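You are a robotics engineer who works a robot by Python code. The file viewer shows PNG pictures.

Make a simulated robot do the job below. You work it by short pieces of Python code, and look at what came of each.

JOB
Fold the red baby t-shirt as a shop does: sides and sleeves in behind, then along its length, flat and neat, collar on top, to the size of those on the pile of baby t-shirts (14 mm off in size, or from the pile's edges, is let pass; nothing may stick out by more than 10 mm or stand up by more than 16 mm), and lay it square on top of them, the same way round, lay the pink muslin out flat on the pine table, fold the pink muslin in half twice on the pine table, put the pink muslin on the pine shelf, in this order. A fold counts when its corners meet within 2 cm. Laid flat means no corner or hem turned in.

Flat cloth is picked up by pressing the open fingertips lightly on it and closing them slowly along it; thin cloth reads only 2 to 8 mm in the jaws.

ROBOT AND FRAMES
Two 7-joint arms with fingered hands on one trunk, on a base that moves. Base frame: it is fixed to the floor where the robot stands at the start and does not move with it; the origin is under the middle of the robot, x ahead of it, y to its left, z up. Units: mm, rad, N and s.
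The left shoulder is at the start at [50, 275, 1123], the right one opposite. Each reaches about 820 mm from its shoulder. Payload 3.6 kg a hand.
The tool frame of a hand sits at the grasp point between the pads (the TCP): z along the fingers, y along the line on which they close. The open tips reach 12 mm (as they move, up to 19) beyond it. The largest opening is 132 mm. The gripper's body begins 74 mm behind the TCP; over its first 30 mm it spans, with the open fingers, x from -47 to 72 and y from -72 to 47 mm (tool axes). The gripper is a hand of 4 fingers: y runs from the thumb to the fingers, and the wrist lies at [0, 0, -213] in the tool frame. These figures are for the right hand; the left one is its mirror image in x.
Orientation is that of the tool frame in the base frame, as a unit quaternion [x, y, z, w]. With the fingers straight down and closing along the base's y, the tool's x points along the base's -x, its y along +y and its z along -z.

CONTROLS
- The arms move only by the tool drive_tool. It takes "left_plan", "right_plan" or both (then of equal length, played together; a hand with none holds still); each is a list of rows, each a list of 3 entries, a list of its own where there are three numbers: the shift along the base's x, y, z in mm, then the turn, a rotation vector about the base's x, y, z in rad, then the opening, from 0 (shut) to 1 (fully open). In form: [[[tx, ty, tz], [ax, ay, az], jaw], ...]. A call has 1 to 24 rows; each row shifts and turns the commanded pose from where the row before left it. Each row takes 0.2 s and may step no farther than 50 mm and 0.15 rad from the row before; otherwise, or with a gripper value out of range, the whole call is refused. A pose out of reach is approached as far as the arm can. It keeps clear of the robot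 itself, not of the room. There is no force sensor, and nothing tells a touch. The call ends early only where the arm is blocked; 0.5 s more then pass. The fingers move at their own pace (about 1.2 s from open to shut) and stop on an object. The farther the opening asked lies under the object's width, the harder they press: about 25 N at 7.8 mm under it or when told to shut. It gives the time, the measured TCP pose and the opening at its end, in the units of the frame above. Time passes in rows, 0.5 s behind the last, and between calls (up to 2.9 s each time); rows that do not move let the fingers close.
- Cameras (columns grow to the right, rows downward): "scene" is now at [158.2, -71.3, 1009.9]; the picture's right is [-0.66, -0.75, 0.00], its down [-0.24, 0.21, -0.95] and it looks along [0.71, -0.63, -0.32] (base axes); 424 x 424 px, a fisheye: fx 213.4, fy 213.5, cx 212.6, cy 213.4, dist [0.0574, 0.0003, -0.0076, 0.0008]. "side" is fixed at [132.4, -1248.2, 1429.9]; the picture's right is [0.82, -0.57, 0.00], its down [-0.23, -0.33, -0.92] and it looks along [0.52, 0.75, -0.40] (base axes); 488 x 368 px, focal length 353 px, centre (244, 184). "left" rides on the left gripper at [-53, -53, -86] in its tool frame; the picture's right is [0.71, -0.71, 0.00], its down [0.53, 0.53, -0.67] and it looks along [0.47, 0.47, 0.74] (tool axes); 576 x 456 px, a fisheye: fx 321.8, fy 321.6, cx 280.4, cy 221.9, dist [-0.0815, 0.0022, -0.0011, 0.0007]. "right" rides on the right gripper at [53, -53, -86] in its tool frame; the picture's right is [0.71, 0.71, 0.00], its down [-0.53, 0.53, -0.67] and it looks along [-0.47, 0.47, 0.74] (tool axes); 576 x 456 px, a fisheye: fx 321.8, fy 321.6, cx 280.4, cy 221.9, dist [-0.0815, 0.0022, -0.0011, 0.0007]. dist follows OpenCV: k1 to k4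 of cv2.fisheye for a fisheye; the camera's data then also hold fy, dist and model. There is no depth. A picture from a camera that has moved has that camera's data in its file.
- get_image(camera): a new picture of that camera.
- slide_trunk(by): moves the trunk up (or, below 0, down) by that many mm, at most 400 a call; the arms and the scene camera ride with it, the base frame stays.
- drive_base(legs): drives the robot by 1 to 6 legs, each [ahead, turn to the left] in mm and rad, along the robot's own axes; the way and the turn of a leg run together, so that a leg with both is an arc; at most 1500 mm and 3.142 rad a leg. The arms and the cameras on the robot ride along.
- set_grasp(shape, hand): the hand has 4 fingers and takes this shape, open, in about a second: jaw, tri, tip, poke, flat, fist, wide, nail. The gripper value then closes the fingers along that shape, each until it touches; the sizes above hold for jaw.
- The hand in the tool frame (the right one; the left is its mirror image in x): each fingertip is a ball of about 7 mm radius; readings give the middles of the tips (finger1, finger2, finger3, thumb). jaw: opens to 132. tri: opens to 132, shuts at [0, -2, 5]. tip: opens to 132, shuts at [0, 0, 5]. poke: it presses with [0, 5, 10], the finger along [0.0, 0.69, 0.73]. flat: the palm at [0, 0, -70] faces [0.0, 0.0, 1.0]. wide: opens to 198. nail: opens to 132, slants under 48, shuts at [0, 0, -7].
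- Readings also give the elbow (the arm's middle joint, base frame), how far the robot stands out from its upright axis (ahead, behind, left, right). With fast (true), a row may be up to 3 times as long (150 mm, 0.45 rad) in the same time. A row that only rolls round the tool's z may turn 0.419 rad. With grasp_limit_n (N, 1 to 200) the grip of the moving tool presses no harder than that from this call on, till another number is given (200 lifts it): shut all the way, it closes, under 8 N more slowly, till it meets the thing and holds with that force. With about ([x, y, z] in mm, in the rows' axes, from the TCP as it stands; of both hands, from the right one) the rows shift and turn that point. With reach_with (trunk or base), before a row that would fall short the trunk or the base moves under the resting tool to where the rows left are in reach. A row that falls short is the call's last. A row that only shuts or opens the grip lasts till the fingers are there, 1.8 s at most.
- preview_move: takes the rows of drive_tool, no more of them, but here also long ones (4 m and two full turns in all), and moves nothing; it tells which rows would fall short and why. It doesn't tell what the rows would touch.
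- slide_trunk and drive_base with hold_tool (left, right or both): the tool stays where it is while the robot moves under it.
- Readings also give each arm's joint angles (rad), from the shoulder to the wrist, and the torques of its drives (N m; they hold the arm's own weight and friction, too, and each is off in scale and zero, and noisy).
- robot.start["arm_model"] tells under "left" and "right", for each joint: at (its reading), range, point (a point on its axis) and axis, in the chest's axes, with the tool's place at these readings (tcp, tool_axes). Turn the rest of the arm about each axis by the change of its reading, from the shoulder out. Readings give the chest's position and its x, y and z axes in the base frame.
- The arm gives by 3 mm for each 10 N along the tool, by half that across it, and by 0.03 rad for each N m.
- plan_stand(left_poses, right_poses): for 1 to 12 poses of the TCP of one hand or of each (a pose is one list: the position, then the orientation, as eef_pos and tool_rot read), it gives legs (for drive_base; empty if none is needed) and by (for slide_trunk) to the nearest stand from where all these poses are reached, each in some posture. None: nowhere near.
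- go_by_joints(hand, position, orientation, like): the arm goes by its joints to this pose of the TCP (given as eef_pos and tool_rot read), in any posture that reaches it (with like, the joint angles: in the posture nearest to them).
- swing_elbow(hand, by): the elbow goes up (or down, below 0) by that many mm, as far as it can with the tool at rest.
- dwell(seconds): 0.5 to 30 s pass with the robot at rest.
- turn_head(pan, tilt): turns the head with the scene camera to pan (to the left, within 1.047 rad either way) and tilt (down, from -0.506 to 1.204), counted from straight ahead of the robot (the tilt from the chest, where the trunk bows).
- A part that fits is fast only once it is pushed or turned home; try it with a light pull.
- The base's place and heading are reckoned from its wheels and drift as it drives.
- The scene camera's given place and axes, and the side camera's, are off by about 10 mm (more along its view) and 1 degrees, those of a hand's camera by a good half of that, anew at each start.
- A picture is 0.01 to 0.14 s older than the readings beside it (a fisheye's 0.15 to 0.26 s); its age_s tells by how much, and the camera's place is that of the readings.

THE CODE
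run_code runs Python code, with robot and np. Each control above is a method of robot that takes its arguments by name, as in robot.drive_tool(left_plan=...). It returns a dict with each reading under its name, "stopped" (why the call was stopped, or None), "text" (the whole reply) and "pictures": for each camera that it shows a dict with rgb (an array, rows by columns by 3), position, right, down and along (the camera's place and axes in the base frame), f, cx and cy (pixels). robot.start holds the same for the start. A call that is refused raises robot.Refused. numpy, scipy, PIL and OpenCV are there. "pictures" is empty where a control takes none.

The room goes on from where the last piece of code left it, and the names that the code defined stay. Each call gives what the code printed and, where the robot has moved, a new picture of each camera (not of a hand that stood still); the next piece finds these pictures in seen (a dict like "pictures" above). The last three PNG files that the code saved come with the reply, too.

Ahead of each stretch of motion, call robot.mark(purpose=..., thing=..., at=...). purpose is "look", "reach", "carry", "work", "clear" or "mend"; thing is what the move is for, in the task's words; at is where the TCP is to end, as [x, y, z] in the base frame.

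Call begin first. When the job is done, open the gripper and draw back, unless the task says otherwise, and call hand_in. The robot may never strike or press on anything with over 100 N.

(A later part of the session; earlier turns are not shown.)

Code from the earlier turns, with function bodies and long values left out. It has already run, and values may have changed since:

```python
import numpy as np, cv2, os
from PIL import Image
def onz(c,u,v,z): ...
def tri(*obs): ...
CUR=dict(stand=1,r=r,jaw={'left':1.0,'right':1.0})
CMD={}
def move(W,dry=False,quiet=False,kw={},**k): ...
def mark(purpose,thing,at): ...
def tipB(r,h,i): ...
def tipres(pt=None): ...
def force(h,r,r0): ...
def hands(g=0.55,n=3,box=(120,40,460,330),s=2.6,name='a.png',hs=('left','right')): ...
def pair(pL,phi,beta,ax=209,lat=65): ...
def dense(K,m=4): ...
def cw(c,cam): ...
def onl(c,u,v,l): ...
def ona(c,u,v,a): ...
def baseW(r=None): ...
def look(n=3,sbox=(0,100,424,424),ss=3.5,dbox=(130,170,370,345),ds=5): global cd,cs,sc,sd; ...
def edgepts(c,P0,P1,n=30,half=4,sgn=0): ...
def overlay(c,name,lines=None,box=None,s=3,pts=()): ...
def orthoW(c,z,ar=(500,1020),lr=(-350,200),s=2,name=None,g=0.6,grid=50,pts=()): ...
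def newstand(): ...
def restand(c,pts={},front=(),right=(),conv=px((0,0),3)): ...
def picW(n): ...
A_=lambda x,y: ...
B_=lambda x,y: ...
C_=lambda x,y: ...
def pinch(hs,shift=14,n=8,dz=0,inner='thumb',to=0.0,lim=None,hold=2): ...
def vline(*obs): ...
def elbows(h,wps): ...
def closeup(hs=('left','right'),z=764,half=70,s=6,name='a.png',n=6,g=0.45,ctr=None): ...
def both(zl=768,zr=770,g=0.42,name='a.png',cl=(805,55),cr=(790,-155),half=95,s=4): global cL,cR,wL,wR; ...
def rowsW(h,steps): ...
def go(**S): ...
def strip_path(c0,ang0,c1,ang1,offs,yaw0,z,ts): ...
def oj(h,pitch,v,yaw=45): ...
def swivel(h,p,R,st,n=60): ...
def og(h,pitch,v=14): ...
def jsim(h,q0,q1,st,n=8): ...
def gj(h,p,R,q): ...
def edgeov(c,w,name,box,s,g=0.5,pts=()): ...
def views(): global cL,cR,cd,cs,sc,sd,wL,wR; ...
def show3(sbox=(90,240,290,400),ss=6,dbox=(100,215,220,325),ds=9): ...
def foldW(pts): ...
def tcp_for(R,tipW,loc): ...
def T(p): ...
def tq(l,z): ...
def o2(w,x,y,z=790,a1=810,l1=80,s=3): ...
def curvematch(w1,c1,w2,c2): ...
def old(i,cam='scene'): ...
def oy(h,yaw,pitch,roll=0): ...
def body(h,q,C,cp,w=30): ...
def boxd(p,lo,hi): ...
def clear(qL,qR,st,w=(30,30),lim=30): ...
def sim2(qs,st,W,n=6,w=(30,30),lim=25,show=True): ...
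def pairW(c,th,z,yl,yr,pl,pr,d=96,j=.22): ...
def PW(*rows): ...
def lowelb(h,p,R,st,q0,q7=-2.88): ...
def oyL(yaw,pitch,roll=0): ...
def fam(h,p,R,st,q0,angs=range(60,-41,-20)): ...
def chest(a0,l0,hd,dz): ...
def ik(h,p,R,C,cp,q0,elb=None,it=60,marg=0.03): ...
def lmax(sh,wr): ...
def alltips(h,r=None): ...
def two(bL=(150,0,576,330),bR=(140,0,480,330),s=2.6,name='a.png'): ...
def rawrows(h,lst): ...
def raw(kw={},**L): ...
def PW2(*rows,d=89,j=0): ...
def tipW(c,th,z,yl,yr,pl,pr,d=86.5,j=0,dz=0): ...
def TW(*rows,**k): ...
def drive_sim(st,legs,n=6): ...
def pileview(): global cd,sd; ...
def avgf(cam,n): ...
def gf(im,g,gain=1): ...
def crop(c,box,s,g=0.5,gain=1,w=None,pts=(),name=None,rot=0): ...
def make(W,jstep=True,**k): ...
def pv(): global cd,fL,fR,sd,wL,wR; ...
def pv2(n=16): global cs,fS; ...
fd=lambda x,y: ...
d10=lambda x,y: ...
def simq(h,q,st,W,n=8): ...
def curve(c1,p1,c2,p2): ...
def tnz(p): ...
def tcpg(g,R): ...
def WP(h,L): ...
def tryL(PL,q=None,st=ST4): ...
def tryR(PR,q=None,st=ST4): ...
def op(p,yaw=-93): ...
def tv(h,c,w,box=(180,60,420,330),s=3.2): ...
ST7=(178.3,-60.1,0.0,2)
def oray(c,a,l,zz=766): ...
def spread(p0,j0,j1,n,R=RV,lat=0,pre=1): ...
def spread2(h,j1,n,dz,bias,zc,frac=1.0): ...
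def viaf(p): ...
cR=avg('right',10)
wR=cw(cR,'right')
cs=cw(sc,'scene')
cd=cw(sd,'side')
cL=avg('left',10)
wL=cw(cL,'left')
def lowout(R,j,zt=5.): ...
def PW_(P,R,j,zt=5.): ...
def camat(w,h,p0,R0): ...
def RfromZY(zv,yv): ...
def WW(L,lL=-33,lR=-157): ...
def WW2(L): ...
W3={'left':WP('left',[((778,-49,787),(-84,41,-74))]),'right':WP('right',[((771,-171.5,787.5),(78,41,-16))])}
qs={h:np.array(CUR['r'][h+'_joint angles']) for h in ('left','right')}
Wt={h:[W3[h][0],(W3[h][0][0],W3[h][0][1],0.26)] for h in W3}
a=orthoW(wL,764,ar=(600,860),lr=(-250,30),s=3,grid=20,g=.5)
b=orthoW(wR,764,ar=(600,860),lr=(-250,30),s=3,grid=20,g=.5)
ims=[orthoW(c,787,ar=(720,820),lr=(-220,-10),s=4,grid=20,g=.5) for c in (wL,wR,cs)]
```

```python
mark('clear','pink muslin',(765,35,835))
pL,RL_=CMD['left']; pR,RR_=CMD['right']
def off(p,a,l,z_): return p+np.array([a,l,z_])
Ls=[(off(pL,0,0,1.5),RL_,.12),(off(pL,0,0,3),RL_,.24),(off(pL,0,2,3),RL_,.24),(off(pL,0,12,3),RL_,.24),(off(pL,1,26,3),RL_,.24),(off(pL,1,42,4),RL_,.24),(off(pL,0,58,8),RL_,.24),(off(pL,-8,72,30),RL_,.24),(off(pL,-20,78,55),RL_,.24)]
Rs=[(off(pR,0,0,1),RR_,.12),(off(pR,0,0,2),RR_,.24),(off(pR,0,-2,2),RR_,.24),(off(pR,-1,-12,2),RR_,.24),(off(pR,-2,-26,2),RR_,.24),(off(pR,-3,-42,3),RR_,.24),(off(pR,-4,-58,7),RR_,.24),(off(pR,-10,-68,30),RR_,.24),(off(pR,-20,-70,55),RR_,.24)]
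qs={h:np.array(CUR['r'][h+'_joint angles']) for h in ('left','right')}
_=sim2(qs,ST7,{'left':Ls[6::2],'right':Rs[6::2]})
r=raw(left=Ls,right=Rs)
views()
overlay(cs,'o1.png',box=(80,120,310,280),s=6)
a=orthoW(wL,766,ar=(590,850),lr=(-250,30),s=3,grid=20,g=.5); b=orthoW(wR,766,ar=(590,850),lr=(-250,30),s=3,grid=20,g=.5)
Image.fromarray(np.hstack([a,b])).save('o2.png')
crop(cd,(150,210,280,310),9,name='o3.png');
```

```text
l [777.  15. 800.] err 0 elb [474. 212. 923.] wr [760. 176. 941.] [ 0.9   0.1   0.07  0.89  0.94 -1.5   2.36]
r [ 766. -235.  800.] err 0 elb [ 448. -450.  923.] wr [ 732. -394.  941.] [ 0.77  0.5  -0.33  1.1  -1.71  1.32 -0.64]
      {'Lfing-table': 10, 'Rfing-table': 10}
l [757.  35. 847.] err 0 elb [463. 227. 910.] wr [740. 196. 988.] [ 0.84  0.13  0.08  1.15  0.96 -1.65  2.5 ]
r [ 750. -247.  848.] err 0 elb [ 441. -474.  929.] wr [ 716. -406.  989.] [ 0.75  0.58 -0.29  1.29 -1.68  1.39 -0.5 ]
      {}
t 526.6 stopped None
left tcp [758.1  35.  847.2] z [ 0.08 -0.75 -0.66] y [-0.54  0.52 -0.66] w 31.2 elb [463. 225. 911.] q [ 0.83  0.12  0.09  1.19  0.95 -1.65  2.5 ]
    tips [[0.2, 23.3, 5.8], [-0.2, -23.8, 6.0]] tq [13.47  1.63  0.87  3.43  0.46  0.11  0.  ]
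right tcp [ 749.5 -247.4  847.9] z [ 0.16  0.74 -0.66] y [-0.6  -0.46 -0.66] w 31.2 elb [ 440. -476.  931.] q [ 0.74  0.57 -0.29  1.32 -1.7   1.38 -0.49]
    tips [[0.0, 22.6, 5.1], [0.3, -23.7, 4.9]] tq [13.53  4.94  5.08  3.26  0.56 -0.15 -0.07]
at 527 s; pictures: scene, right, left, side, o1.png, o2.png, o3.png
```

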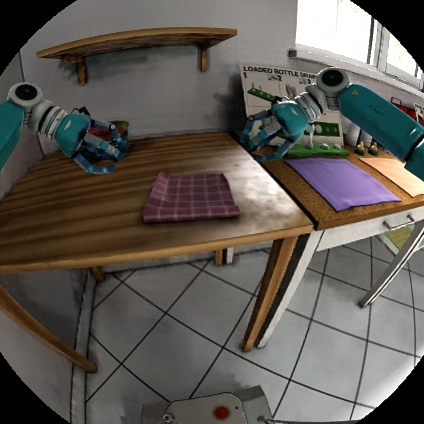

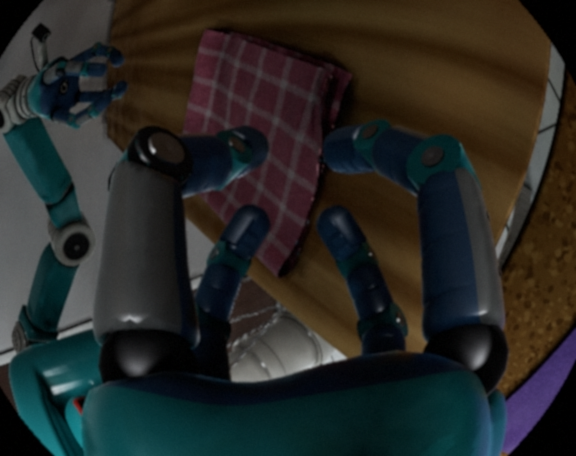

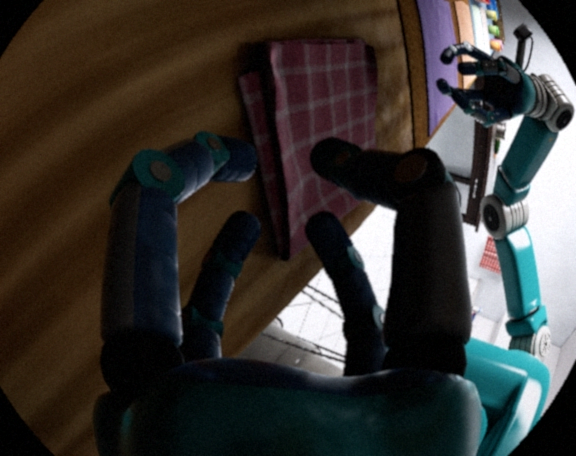

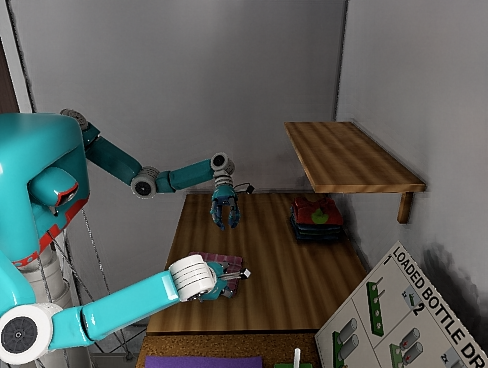

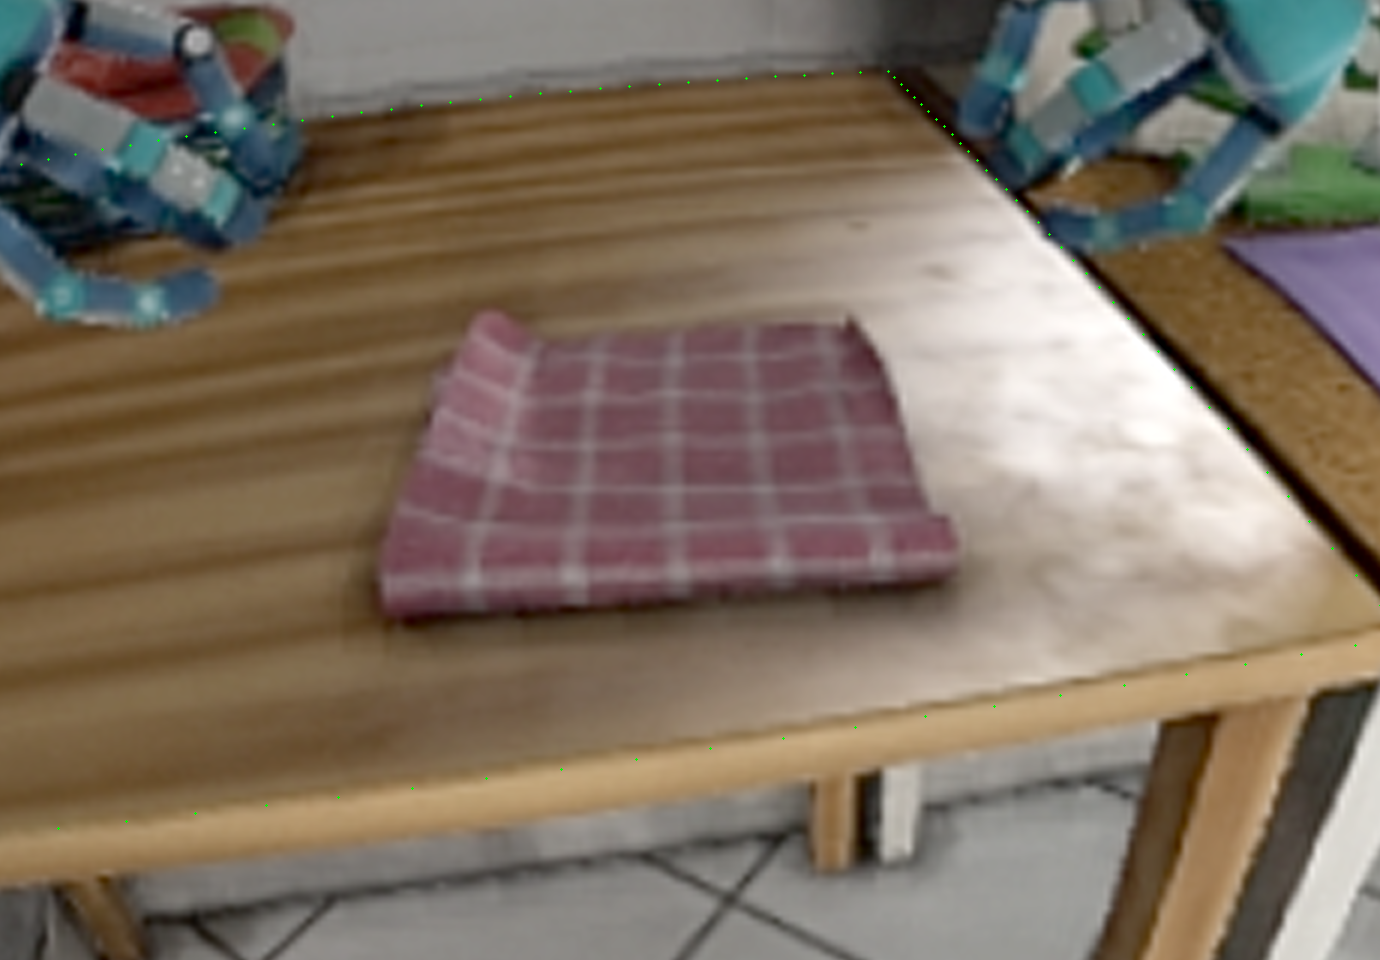

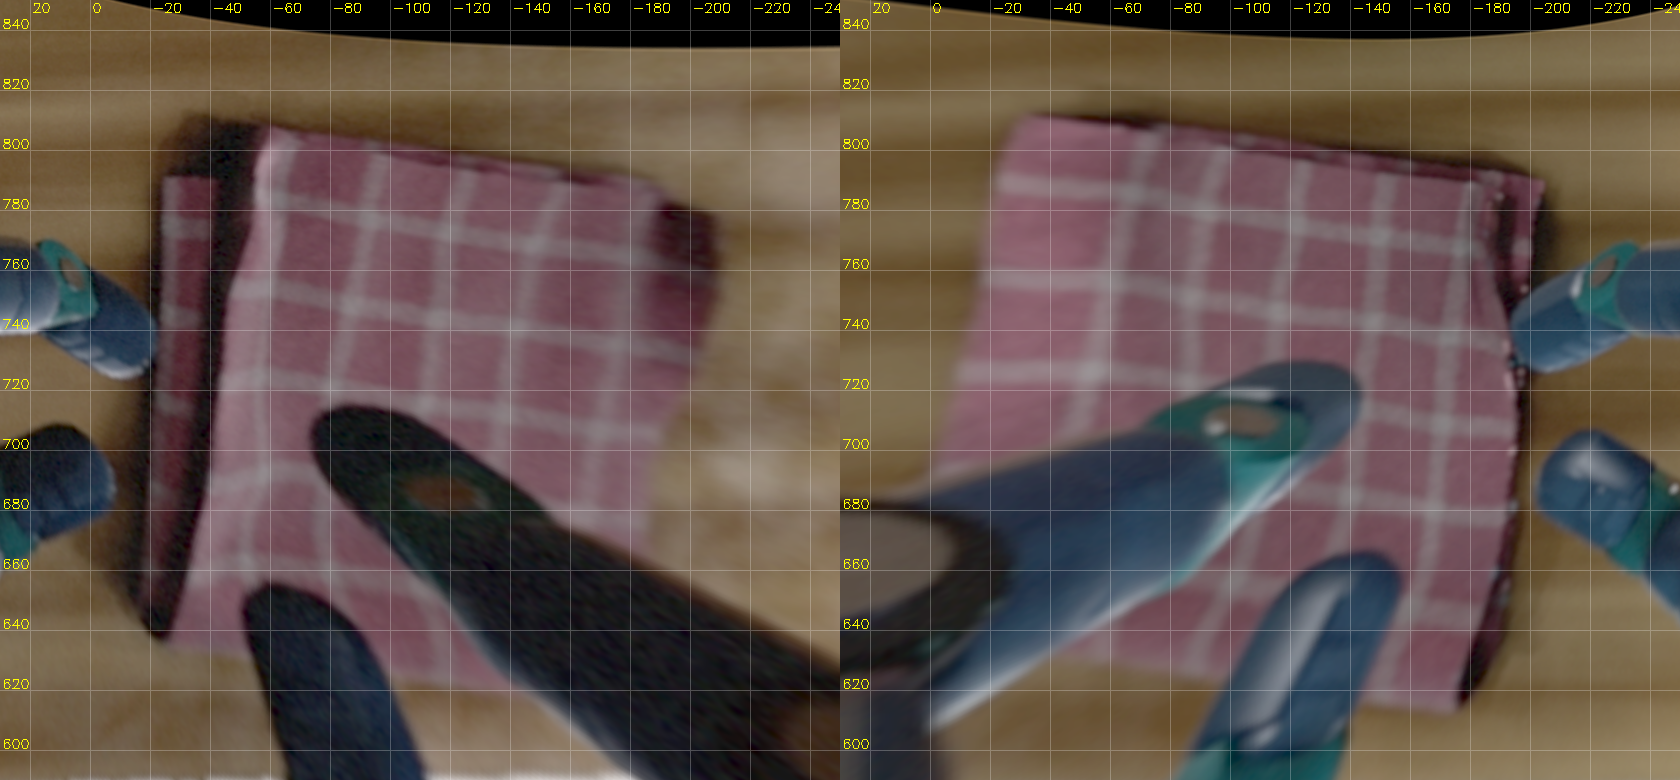

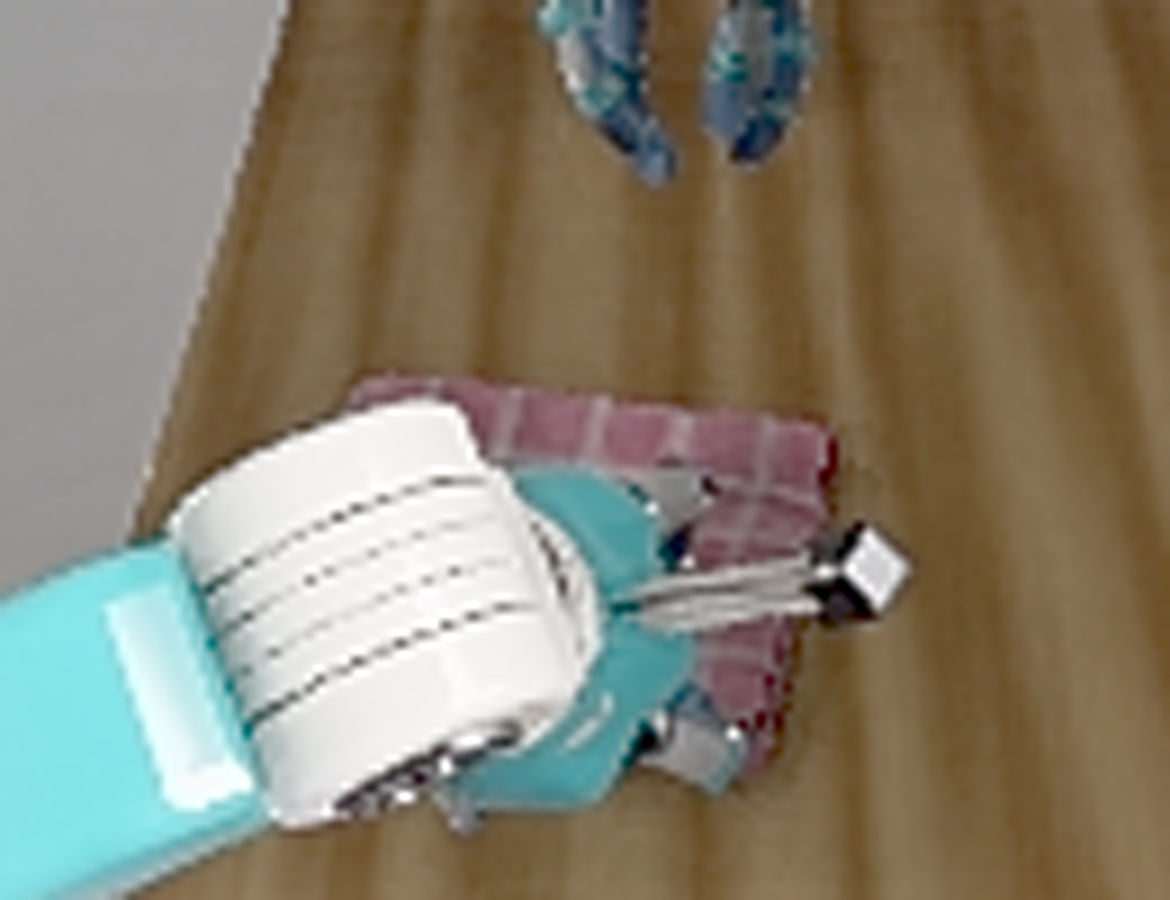

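```python
crop(cL,(225,20,385,140),9,g=.4,gain=1.4,name='o1.png')
crop(cR,(185,10,365,150),8,g=.45,gain=1.3,name='o2.png')
crop(cs,(135,160,250,230),13,g=.7,name='o3.png');
```

```text
at 527 s; pictures: o1.png, o2.png, o3.png
```

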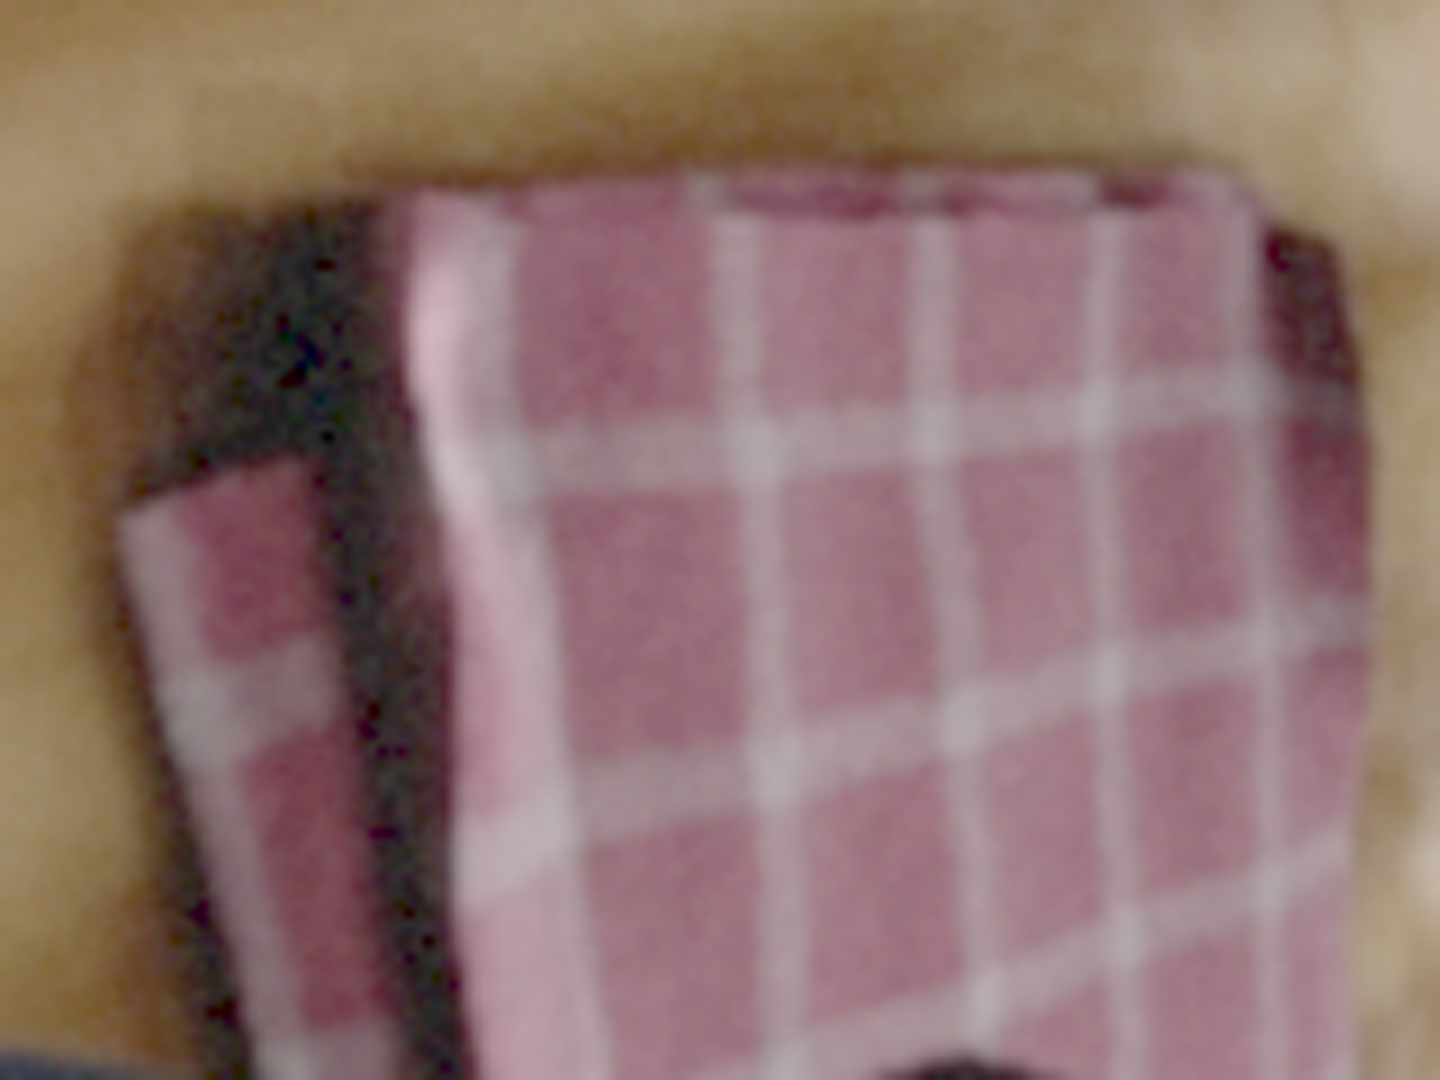

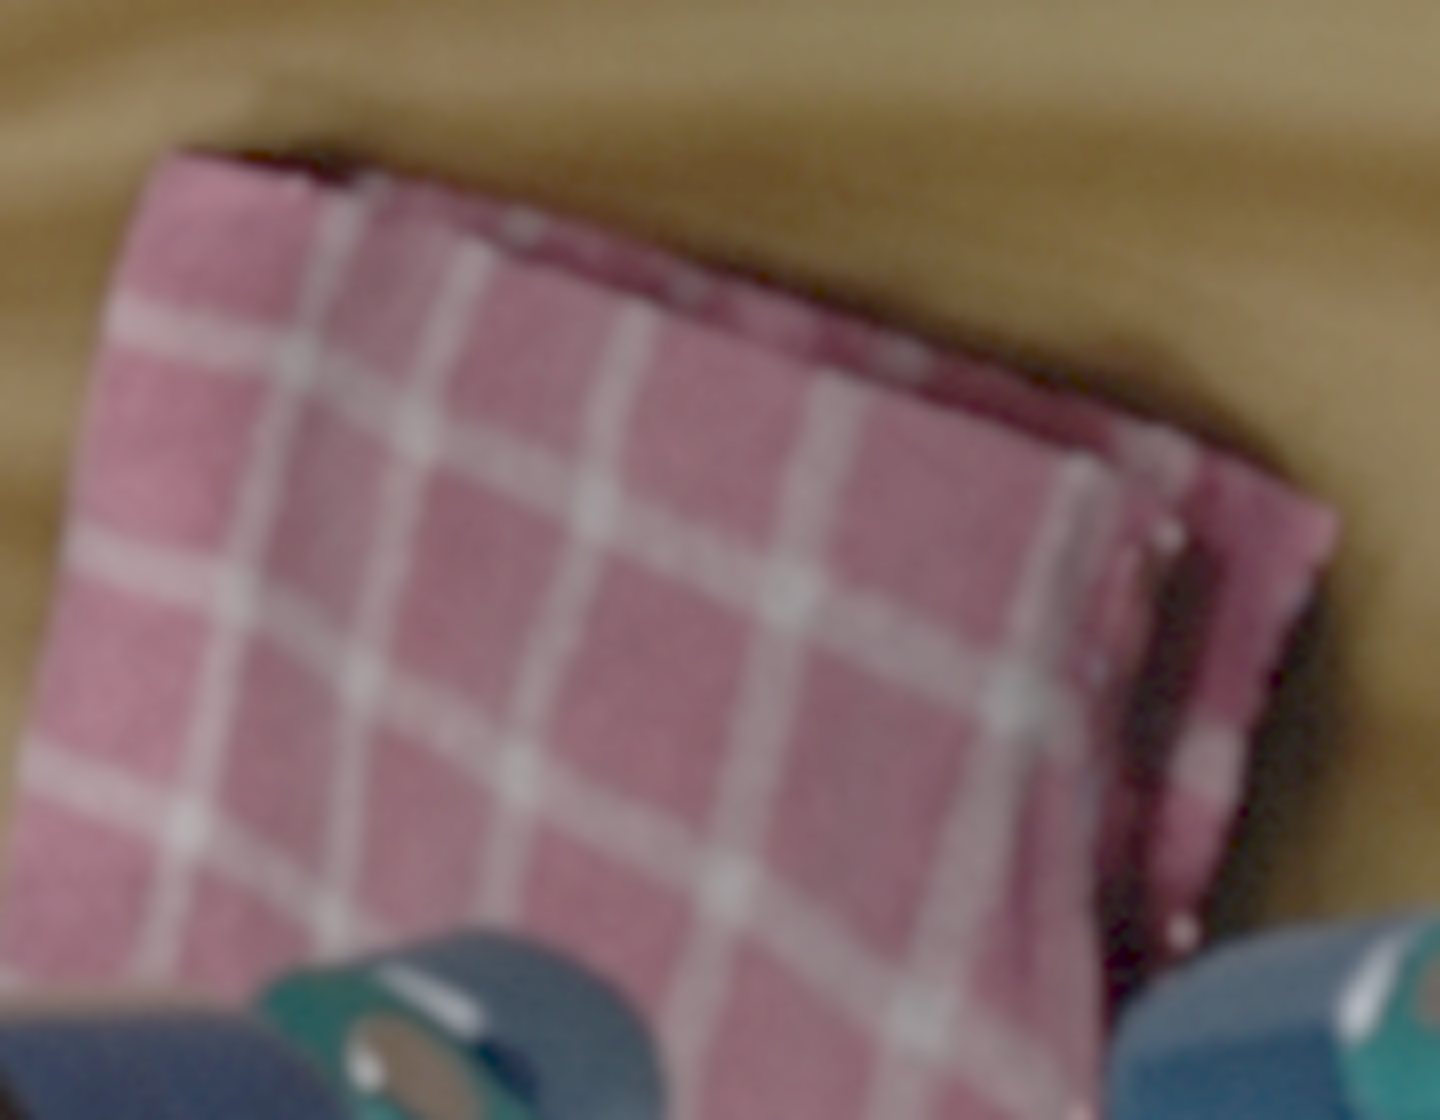

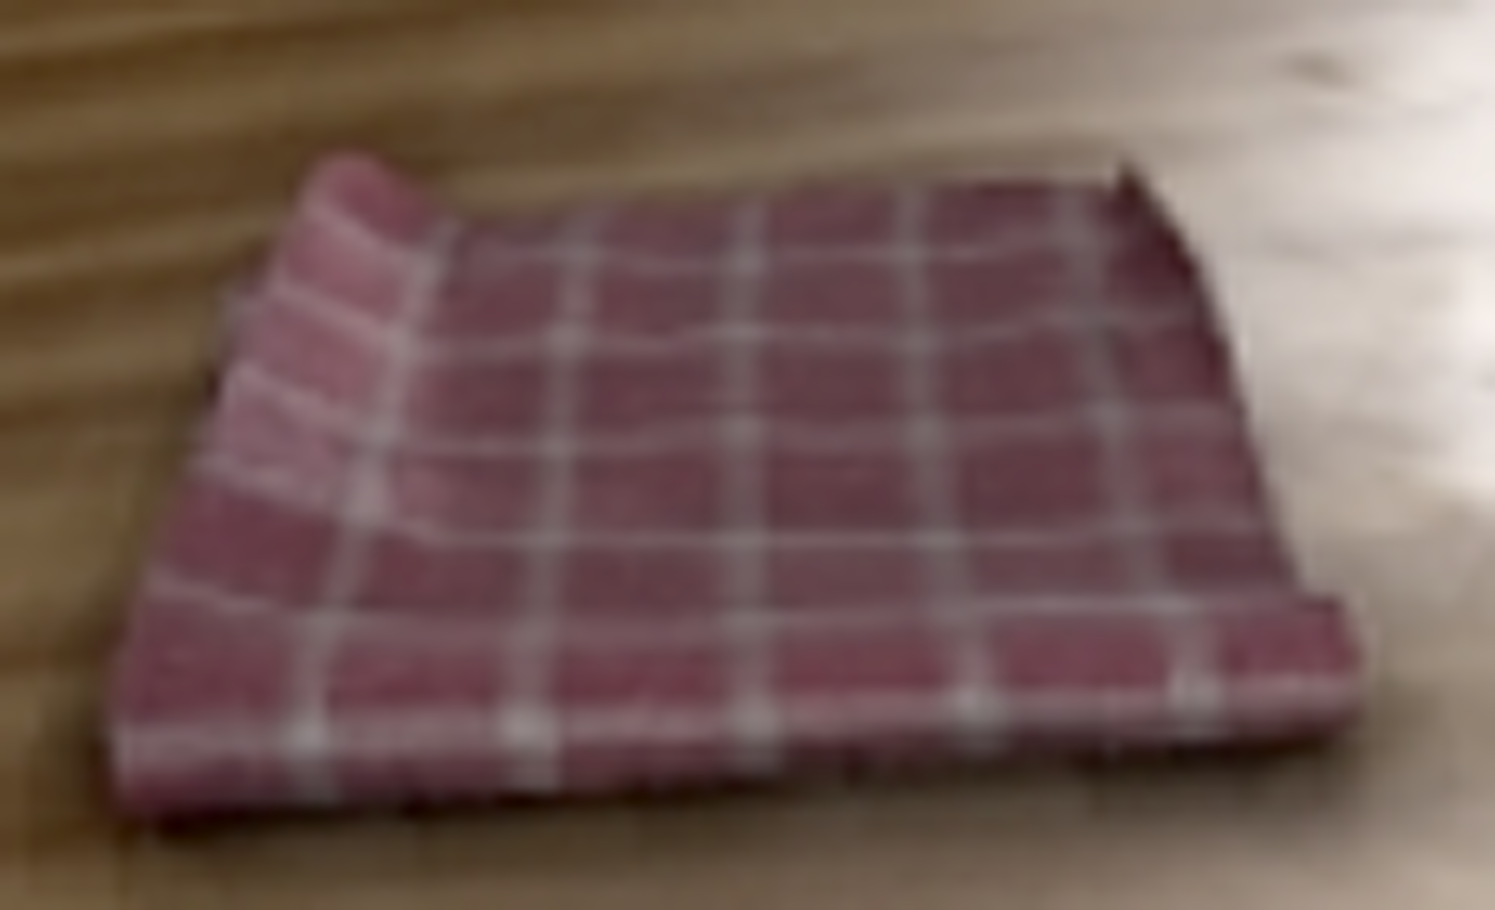

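```python
fL=lambda x,y:(wL,225+(x+.5)/9-.5,20+(y+.5)/9-.5); fR=lambda x,y:(wR,185+(x+.5)/8-.5,10+(y+.5)/8-.5); fS=lambda x,y:(cs,135+(x+.5)/13-.5,160+(y+.5)/13-.5)
print('top-left ridge',tri(fL(410,200),fR(170,152),fS(345,155)), tri(fL(410,200),fR(170,152)))
print('top stripe1 end',tri(fL(490,215),fR(350,200),fS(440,225)))
print('top stripe2 end',tri(fL(735,215),fR(478,245),fS(590,215)))
print('top stripe3 end',tri(fL(935,220),fR(640,305),fS(752,205)))
print('top stripe5 end',tri(fL(1240,205),fR(1085,455),fS(1070,195)))
print('top right corner',tri(fL(1335,240),fR(1170,535),fS(1128,160)))
print('3rd layer stripe5 end',tri(fL(1215,178),fR(1160,435)))
for z_ in (763,767,771):
    print(z_,'lower-left',onz(*fL(120,515),z_) if True else 0,'right outer',onz(*fR(1340,510),z_))
print('fold L',tri(fS(115,750),(wL,286,259)),'fold R',tri(fS(1360,690),(wR,278,276)))
```

```text
top-left ridge (array([809.98, -51.27, 776.49]), [2.4, 1.0, 1.8]) (array([809.73, -49.65, 775.68]), [1.3, 1.3])
top stripe1 end (array([804.93, -69.2 , 763.79]), [0.9, 1.0, 0.7])
top stripe2 end (array([799.79, -96.66, 765.59]), [1.3, 1.3, 0.7])
top stripe3 end (array([ 794.74, -125.28,  766.78]), [1.5, 1.5, 0.1])
top stripe5 end (array([ 787.83, -182.47,  767.5 ]), [1.3, 2.1, 1.3])
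top right corner (array([ 783.45, -193.73,  773.44]), [2.5, 2.3, 1.3])
3rd layer stripe5 end (array([ 791.07, -185.28,  763.89]), [1.5, 1.5])
763 lower-left [790.69 -27.15 763.  ] right outer [ 790.01 -202.72  763.  ]
767 lower-left [791.5  -23.99 767.  ] right outer [ 790.25 -205.4   767.  ]
771 lower-left [792.3  -20.83 771.  ] right outer [ 790.5  -208.09  771.  ]
fold L (array([645.59, -17.85, 772.45]), [0.6, 0.6]) fold R (array([ 624.12, -184.17,  774.19]), [1.1, 1.1])
at 527 s; pictures: none, as the robot has not moved
```

```python
def low1(R,j,zt=5.):
    r_=7+66*j; return min([R@np.array(v) for v in ([r_,0,zt],[0,r_,zt],[-r_,0,zt],[0,-r_,zt])],key=lambda v:v[2])
def P1(P,R,j): return (np.array(P,float)-low1(R,j),R,j)
qs={h:np.array(CUR['r'][h+'_joint angles']) for h in ('left','right')}
for yl,pl,jl,yr,pr,jr,ad in [(-84,46,.36,80,48,.3,682),(-84,46,.36,70,48,.3,682),(-75,46,.36,60,48,.3,678)]:
    RA=oy('left',yl,pl,-45); RB=oy('right',yr,pr,-45)
    print(yl,yr)
    _=sim2(qs,ST7,{'left':[P1((781,-30,790),RA,jl),P1((781,-32,767),RA,jl),P1((781,-32,767),RA,jl)],'right':[P1((ad,-80,810),RB,jr),P1((ad,-52,770),RB,jr),P1((ad-18,-46,770),RB,jr)]},n=4)
```

```text
-84 80
l [783. -49. 815.] err 0 elb [490. 180. 952.] wr [767. 100. 969.] [ 1.03  0.04 -0.07  0.8   0.91 -1.41  1.98]
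r [685. -64. 832.] err 0 elb [ 458. -398.  912.] wr [ 660. -205.  991.] [ 0.82  0.35 -0.6   1.52 -1.99  1.29 -0.55]
      {'Lfing-Rfing': 23, 'Lfing-table': 23}
l [783. -51. 792.] err 0 elb [489. 177. 951.] wr [767.  98. 946.] [ 1.02  0.03 -0.07  0.72  0.91 -1.36  1.92]
r [685. -36. 792.] err 0 elb [ 454. -374.  901.] wr [ 660. -177.  951.] [ 0.8   0.27 -0.65  1.41 -2.05  1.2  -0.59]
      {'Lfing-table': 0, 'Lfing-Rfing': 7, 'Rfing-table': 3}
l [783. -51. 792.] err 0 elb [489. 177. 951.] wr [767.  98. 946.] [ 1.02  0.03 -0.07  0.72  0.91 -1.36  1.92]
r [667. -30. 792.] err 0 elb [ 446. -377.  894.] wr [ 642. -171.  951.] [ 0.77  0.27 -0.67  1.49 -2.08  1.21 -0.53]
      {'Lfing-table': 0, 'Rfing-table': 3, 'Lfing-Rfing': 12}
-84 70
l [783. -49. 815.] err 0 elb [490. 180. 952.] wr [767. 100. 969.] [ 1.03  0.04 -0.07  0.8   0.91 -1.41  1.98]
r [688. -64. 832.] err 0 elb [ 451. -403.  905.] wr [ 638. -200.  991.] [ 0.79  0.36 -0.62  1.62 -2.14  1.25 -0.32]
      {'Lfing-table': 23, 'Lfing-Rfing': 23}
l [783. -51. 792.] err 0 elb [489. 177. 951.] wr [767.  98. 946.] [ 1.02  0.03 -0.07  0.72  0.91 -1.36  1.92]
r [688. -36. 792.] err 0 elb [ 445. -379.  893.] wr [ 638. -172.  951.] [ 0.77  0.28 -0.68  1.5  -2.2   1.16 -0.35]
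      {'Lfing-table': 0, 'Lfing-Rfing': 11, 'Rfing-table': 3}
l [783. -51. 792.] err 0 elb [489. 177. 951.] wr [767.  98. 946.] [ 1.02  0.03 -0.07  0.72  0.91 -1.36  1.92]
r [670. -30. 792.] err 0 elb [ 438. -381.  886.] wr [ 620. -166.  951.] [ 0.74  0.28 -0.69  1.57 -2.24  1.17 -0.3 ]
      {'Lfing-table': 0, 'Rfing-table': 3, 'Lfing-Rfing': 17}
-75 60
l [786. -48. 815.] err 0 elb [474. 183. 928.] wr [747.  96. 969.] [ 0.94  0.03 -0.08  0.97  0.82 -1.37  2.17]
r [686. -66. 832.] err 0 elb [ 443. -404.  897.] wr [ 614. -190.  991.] [ 0.76  0.36 -0.65  1.71 -2.3   1.24 -0.07]
      {'Lfing-Rfing': 21, 'Lfing-table': 23}
l [786. -50. 792.] err 0 elb [472. 180. 925.] wr [747.  94. 946.] [ 0.93  0.01 -0.08  0.91  0.82 -1.32  2.13]
r [686. -38. 792.] err 0 elb [ 437. -381.  885.] wr [ 614. -162.  951.] [ 0.73  0.28 -0.71  1.59 -2.37  1.15 -0.09]
      {'Lfing-table': 0, 'Lfing-Rfing': 16, 'Rfing-table': 3}
l [786. -50. 792.] err 0 elb [472. 180. 925.] wr [747.  94. 946.] [ 0.93  0.01 -0.08  0.91  0.82 -1.32  2.13]
r [668. -32. 792.] err 0 elb [ 430. -382.  878.] wr [ 596. -156.  951.] [ 0.71  0.28 -0.73  1.66 -2.41  1.17 -0.05]
      {'Lfing-table': 0, 'Rfing-table': 3, 'Lfing-Rfing': 21}
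at 527 s; pictures: none, as the robot has not moved
```

```python
mark('mend','pink muslin',(785,-45,805))
RA=oy('left',-78,46,-45); RB=oy('right',65,48,-45); jl,jr=.36,.3
r=move({'left':[P1((780,-24,781),RA,jl)],'right':[P1((680,-56,796),RB,jr)]},step=32,rstep=.13,kw=dict(grasp_limit_n=2))
views()
for h in ('left','right'): print(h,[t.round(1) for t in alltips(h)])
crop(cL,(130,60,430,330),4,g=.4,gain=1.4,name='o1.png',w=wL,pts=[(780,-32,762),(791,-26,764),(810,-50,776)])
crop(cR,(130,20,460,330),3.5,g=.45,gain=1.3,name='o2.png',w=wR,pts=[(680,-52,768),(791,-26,764),(810,-50,776)])
crop(cs,(115,140,250,230),11,g=.7,name='o3.png');
```

```text
t 529.0 stopped None
left tcp [785.  -42.5 806. ] z [ 0.14 -0.68 -0.72] y [-0.15  0.71 -0.69] w 45.6 elb [478. 185. 932.] q [ 0.93  0.03 -0.08  0.94  0.85 -1.38  2.1 ]
    tips [[0.0, 30.7, 5.5], [-0.4, -30.3, 5.5]] tq [13.25  1.01  0.91  4.32  0.35  0.17  0.05]
right tcp [686.  -40.5 817.8] z [ 0.28  0.61 -0.74] y [-0.31 -0.67 -0.67] w 38.7 elb [ 447. -383.  898.] q [ 0.76  0.29 -0.67  1.62 -2.29  1.21 -0.19]
    tips [[0.2, 27.2, 4.8], [-0.4, -26.6, 5.4]] tq [11.75  1.26  5.09  3.56  0.23 -0.34 -0.05]
left [array([815.3, -40.3, 802.7]), array([781.1, -24.6, 780.8]), array([756.1, -52.9, 801.4]), array([790.7, -67.6, 823. ])]
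right [array([711.4, -48.9, 813.8]), array([679.1, -56. , 796. ]), array([664.4, -26.3, 813.2]), array([695.6, -19.2, 831.6])]
at 529 s; pictures: scene, right, left, side, o1.png, o2.png, o3.png
```

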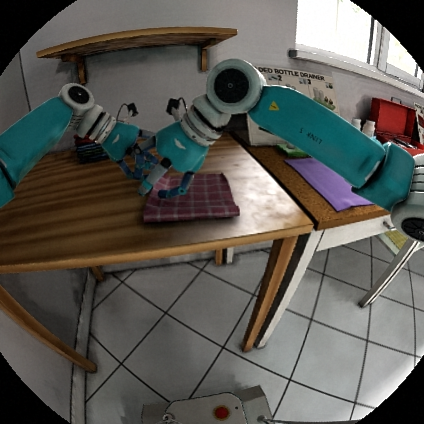

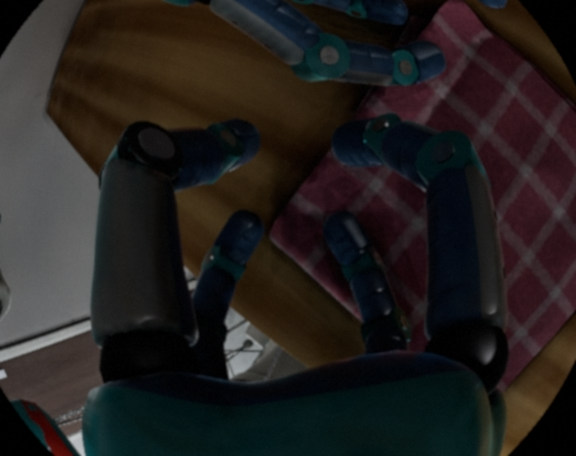

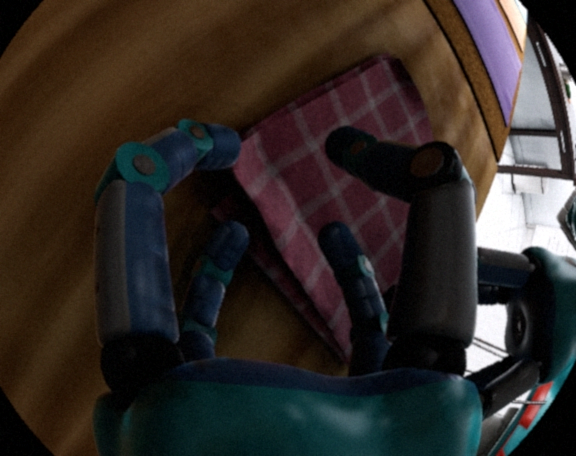

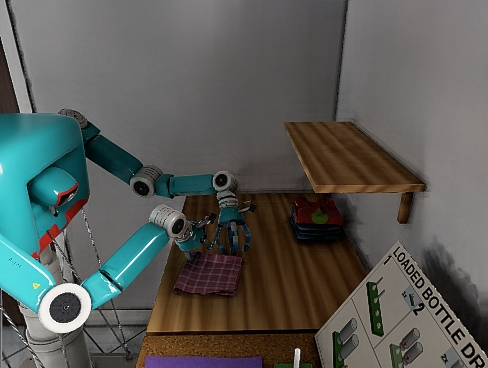

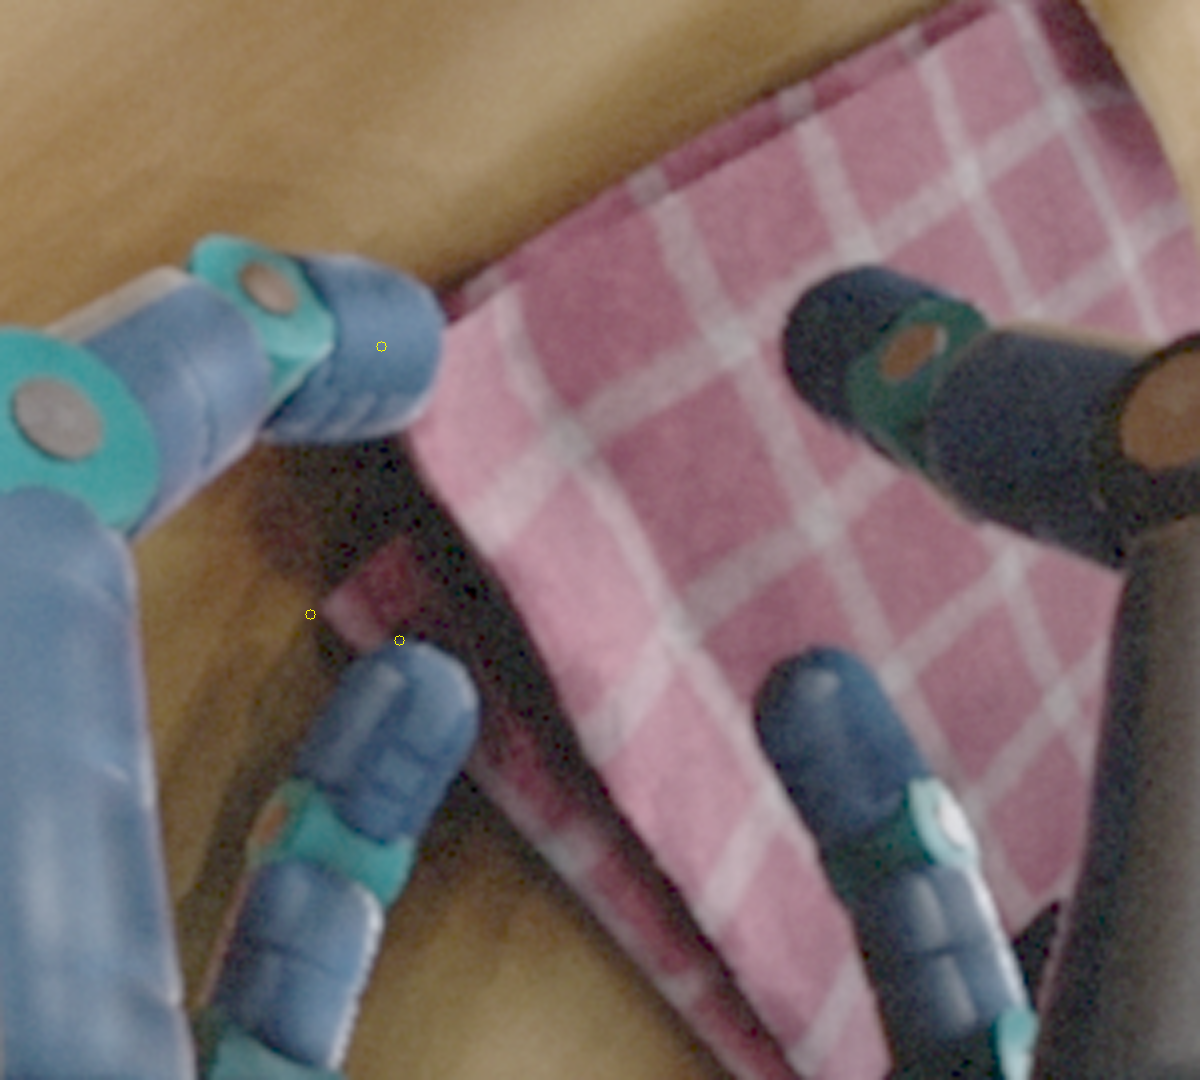

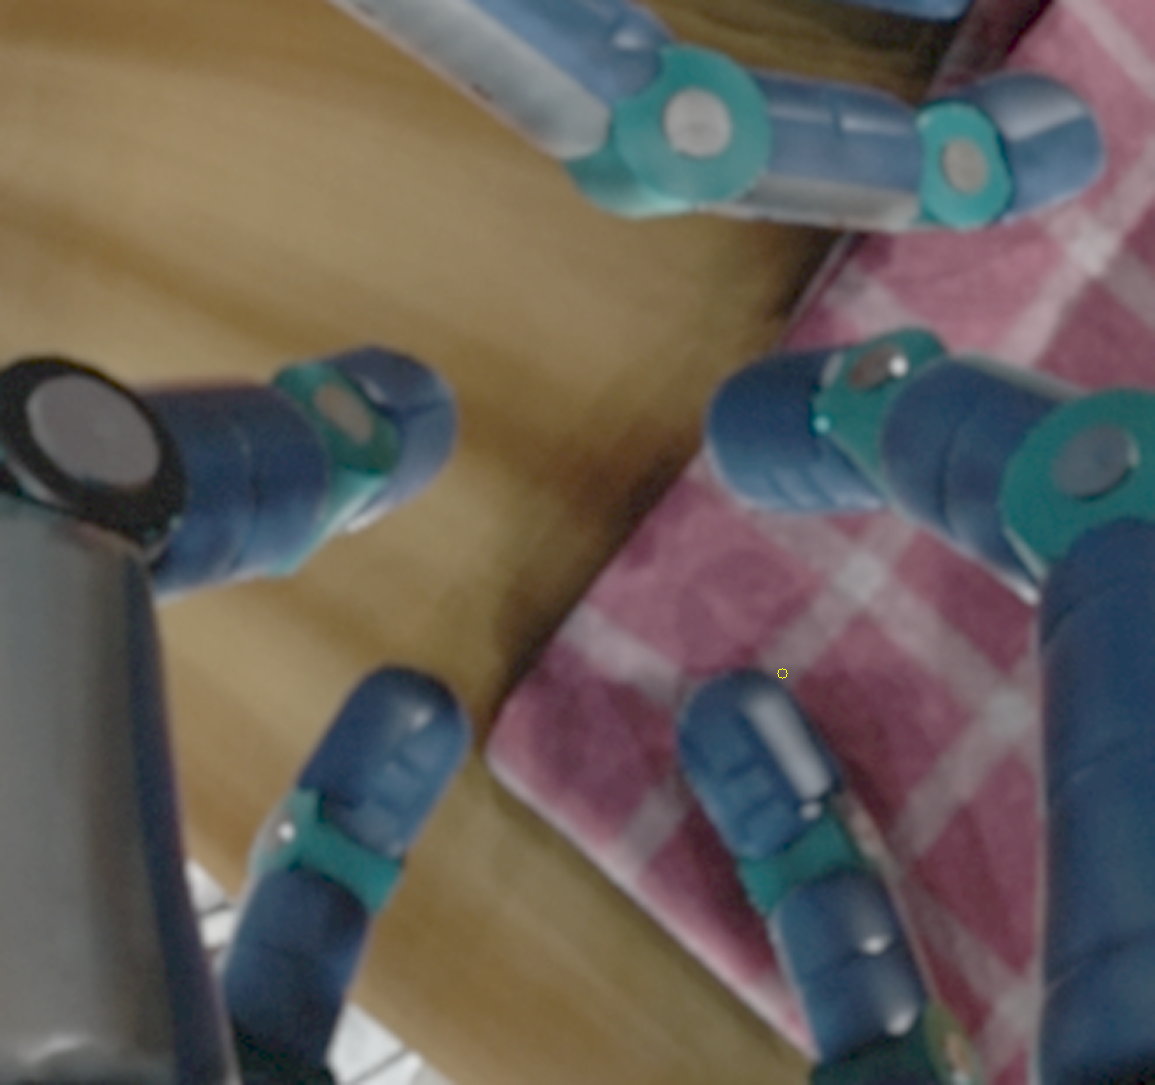

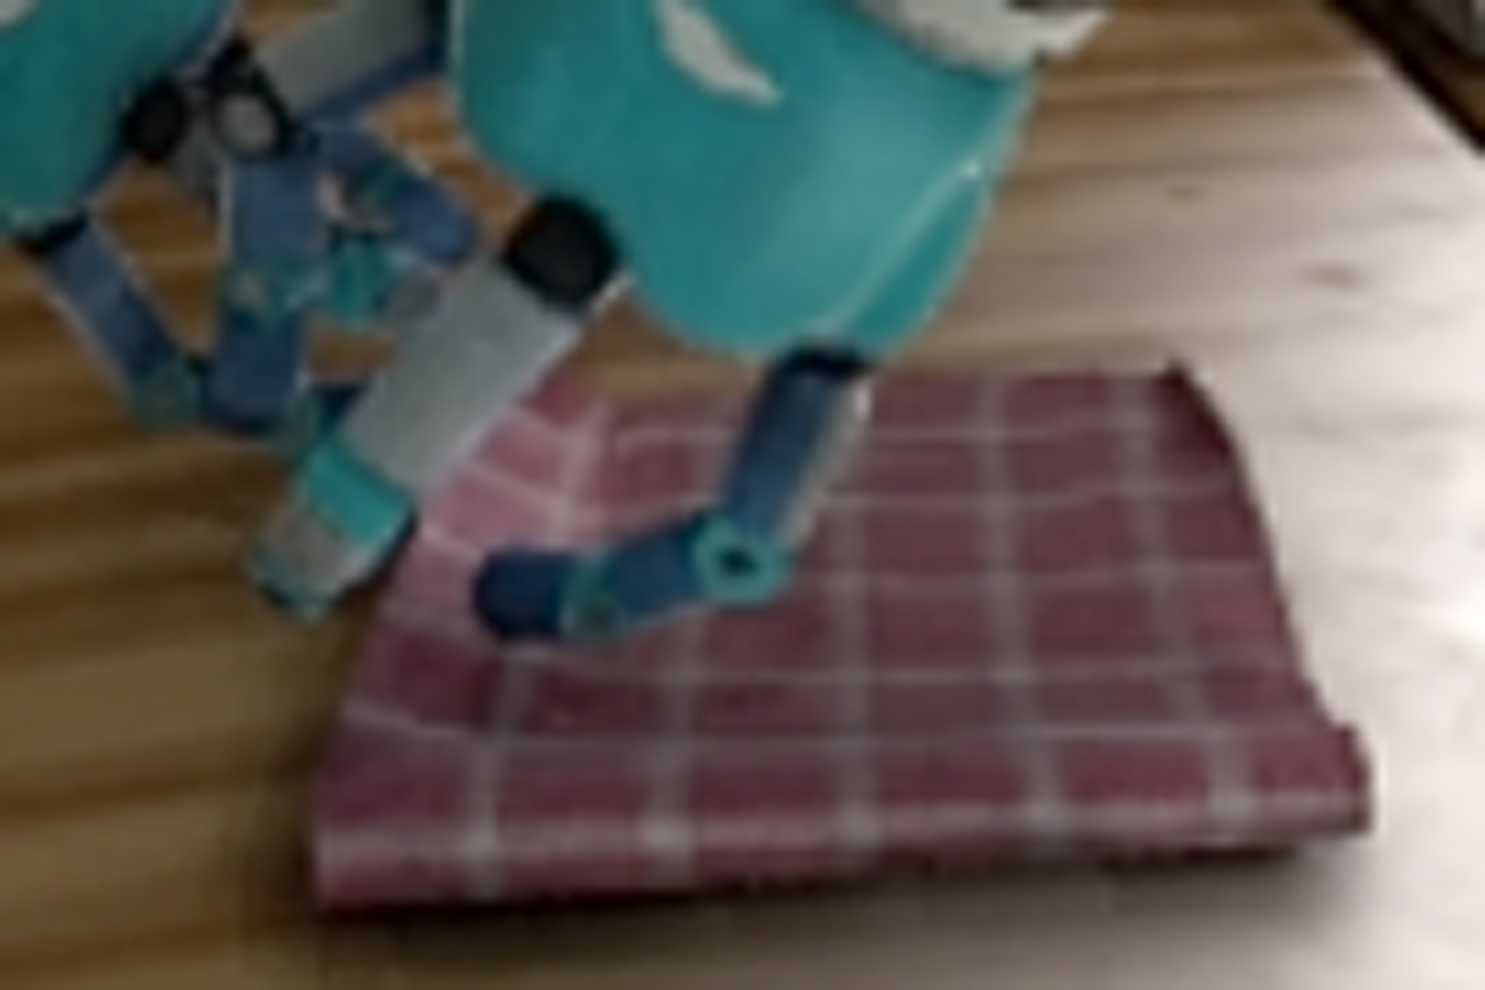

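```python
mark('mend','pink muslin',(668,-27,792))
r0=CUR['r']
Lp=[(780,-29,772),(780,-33,767.5),(780,-34,765.5)]+[(780,-34,765.5)]*6
Rp=[(681,-53,787),(682,-50,779),(682,-49,773),(682,-49,770),(682,-49,770),(677,-47.5,770),(672,-46,770),(667,-44,770),(664,-43,770)]
r=raw(left=[P1(p,RA,jl) for p in Lp],right=[P1(p,RB,jr) for p in Rp],kw=dict(grasp_limit_n=2))
views()
for h in ('left','right'): print(h,[t.round(1) for t in alltips(h)],force(h,r,r0).round(1))
crop(cL,(130,30,470,370),3.5,g=.4,gain=1.4,name='o1.png',w=wL,pts=[(791,-28,763),(810,-50,776)])
orthoW(cd,766,ar=(590,850),lr=(-250,30),s=3,grid=20,name='o2.png')
crop(cs,(115,140,250,230),11,g=.7,name='o3.png');
```

```text
t 531.7 stopped None
left tcp [784.7 -52.3 791. ] z [ 0.14 -0.68 -0.72] y [-0.15  0.71 -0.69] w 45.9 elb [478. 178. 933.] q [ 0.94  0.01 -0.08  0.88  0.84 -1.33  2.07]
    tips [[0.4, 30.3, 5.2], [-0.4, -30.3, 5.5]] tq [12.34  1.27  0.77  3.22  0.01 -0.05  0.01]
right tcp [670.2 -28.3 791.4] z [ 0.28  0.61 -0.74] y [-0.31 -0.67 -0.67] w 38.7 elb [ 434. -379.  885.] q [ 0.72  0.27 -0.71  1.62 -2.35  1.16 -0.17]
    tips [[0.2, 27.2, 4.8], [-0.4, -26.6, 5.4]] tq [11.88 -0.19  4.65  3.4   0.11 -0.37  0.01]
left [array([814.9, -50.1, 787.6]), array([780.4, -34.6, 766.3]), array([755.8, -62.7, 786.5]), array([790.5, -77.4, 808. ])] [-0.4 -0.1  2.2]
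right [array([695.5, -36.7, 787.4]), array([663.2, -43.8, 769.6]), array([648.6, -14.1, 786.8]), array([679.7,  -6.9, 805.2])] [-1.6 -3.8  1.8]
at 532 s; pictures: scene, right, left, side, o1.png, o2.png, o3.png
```

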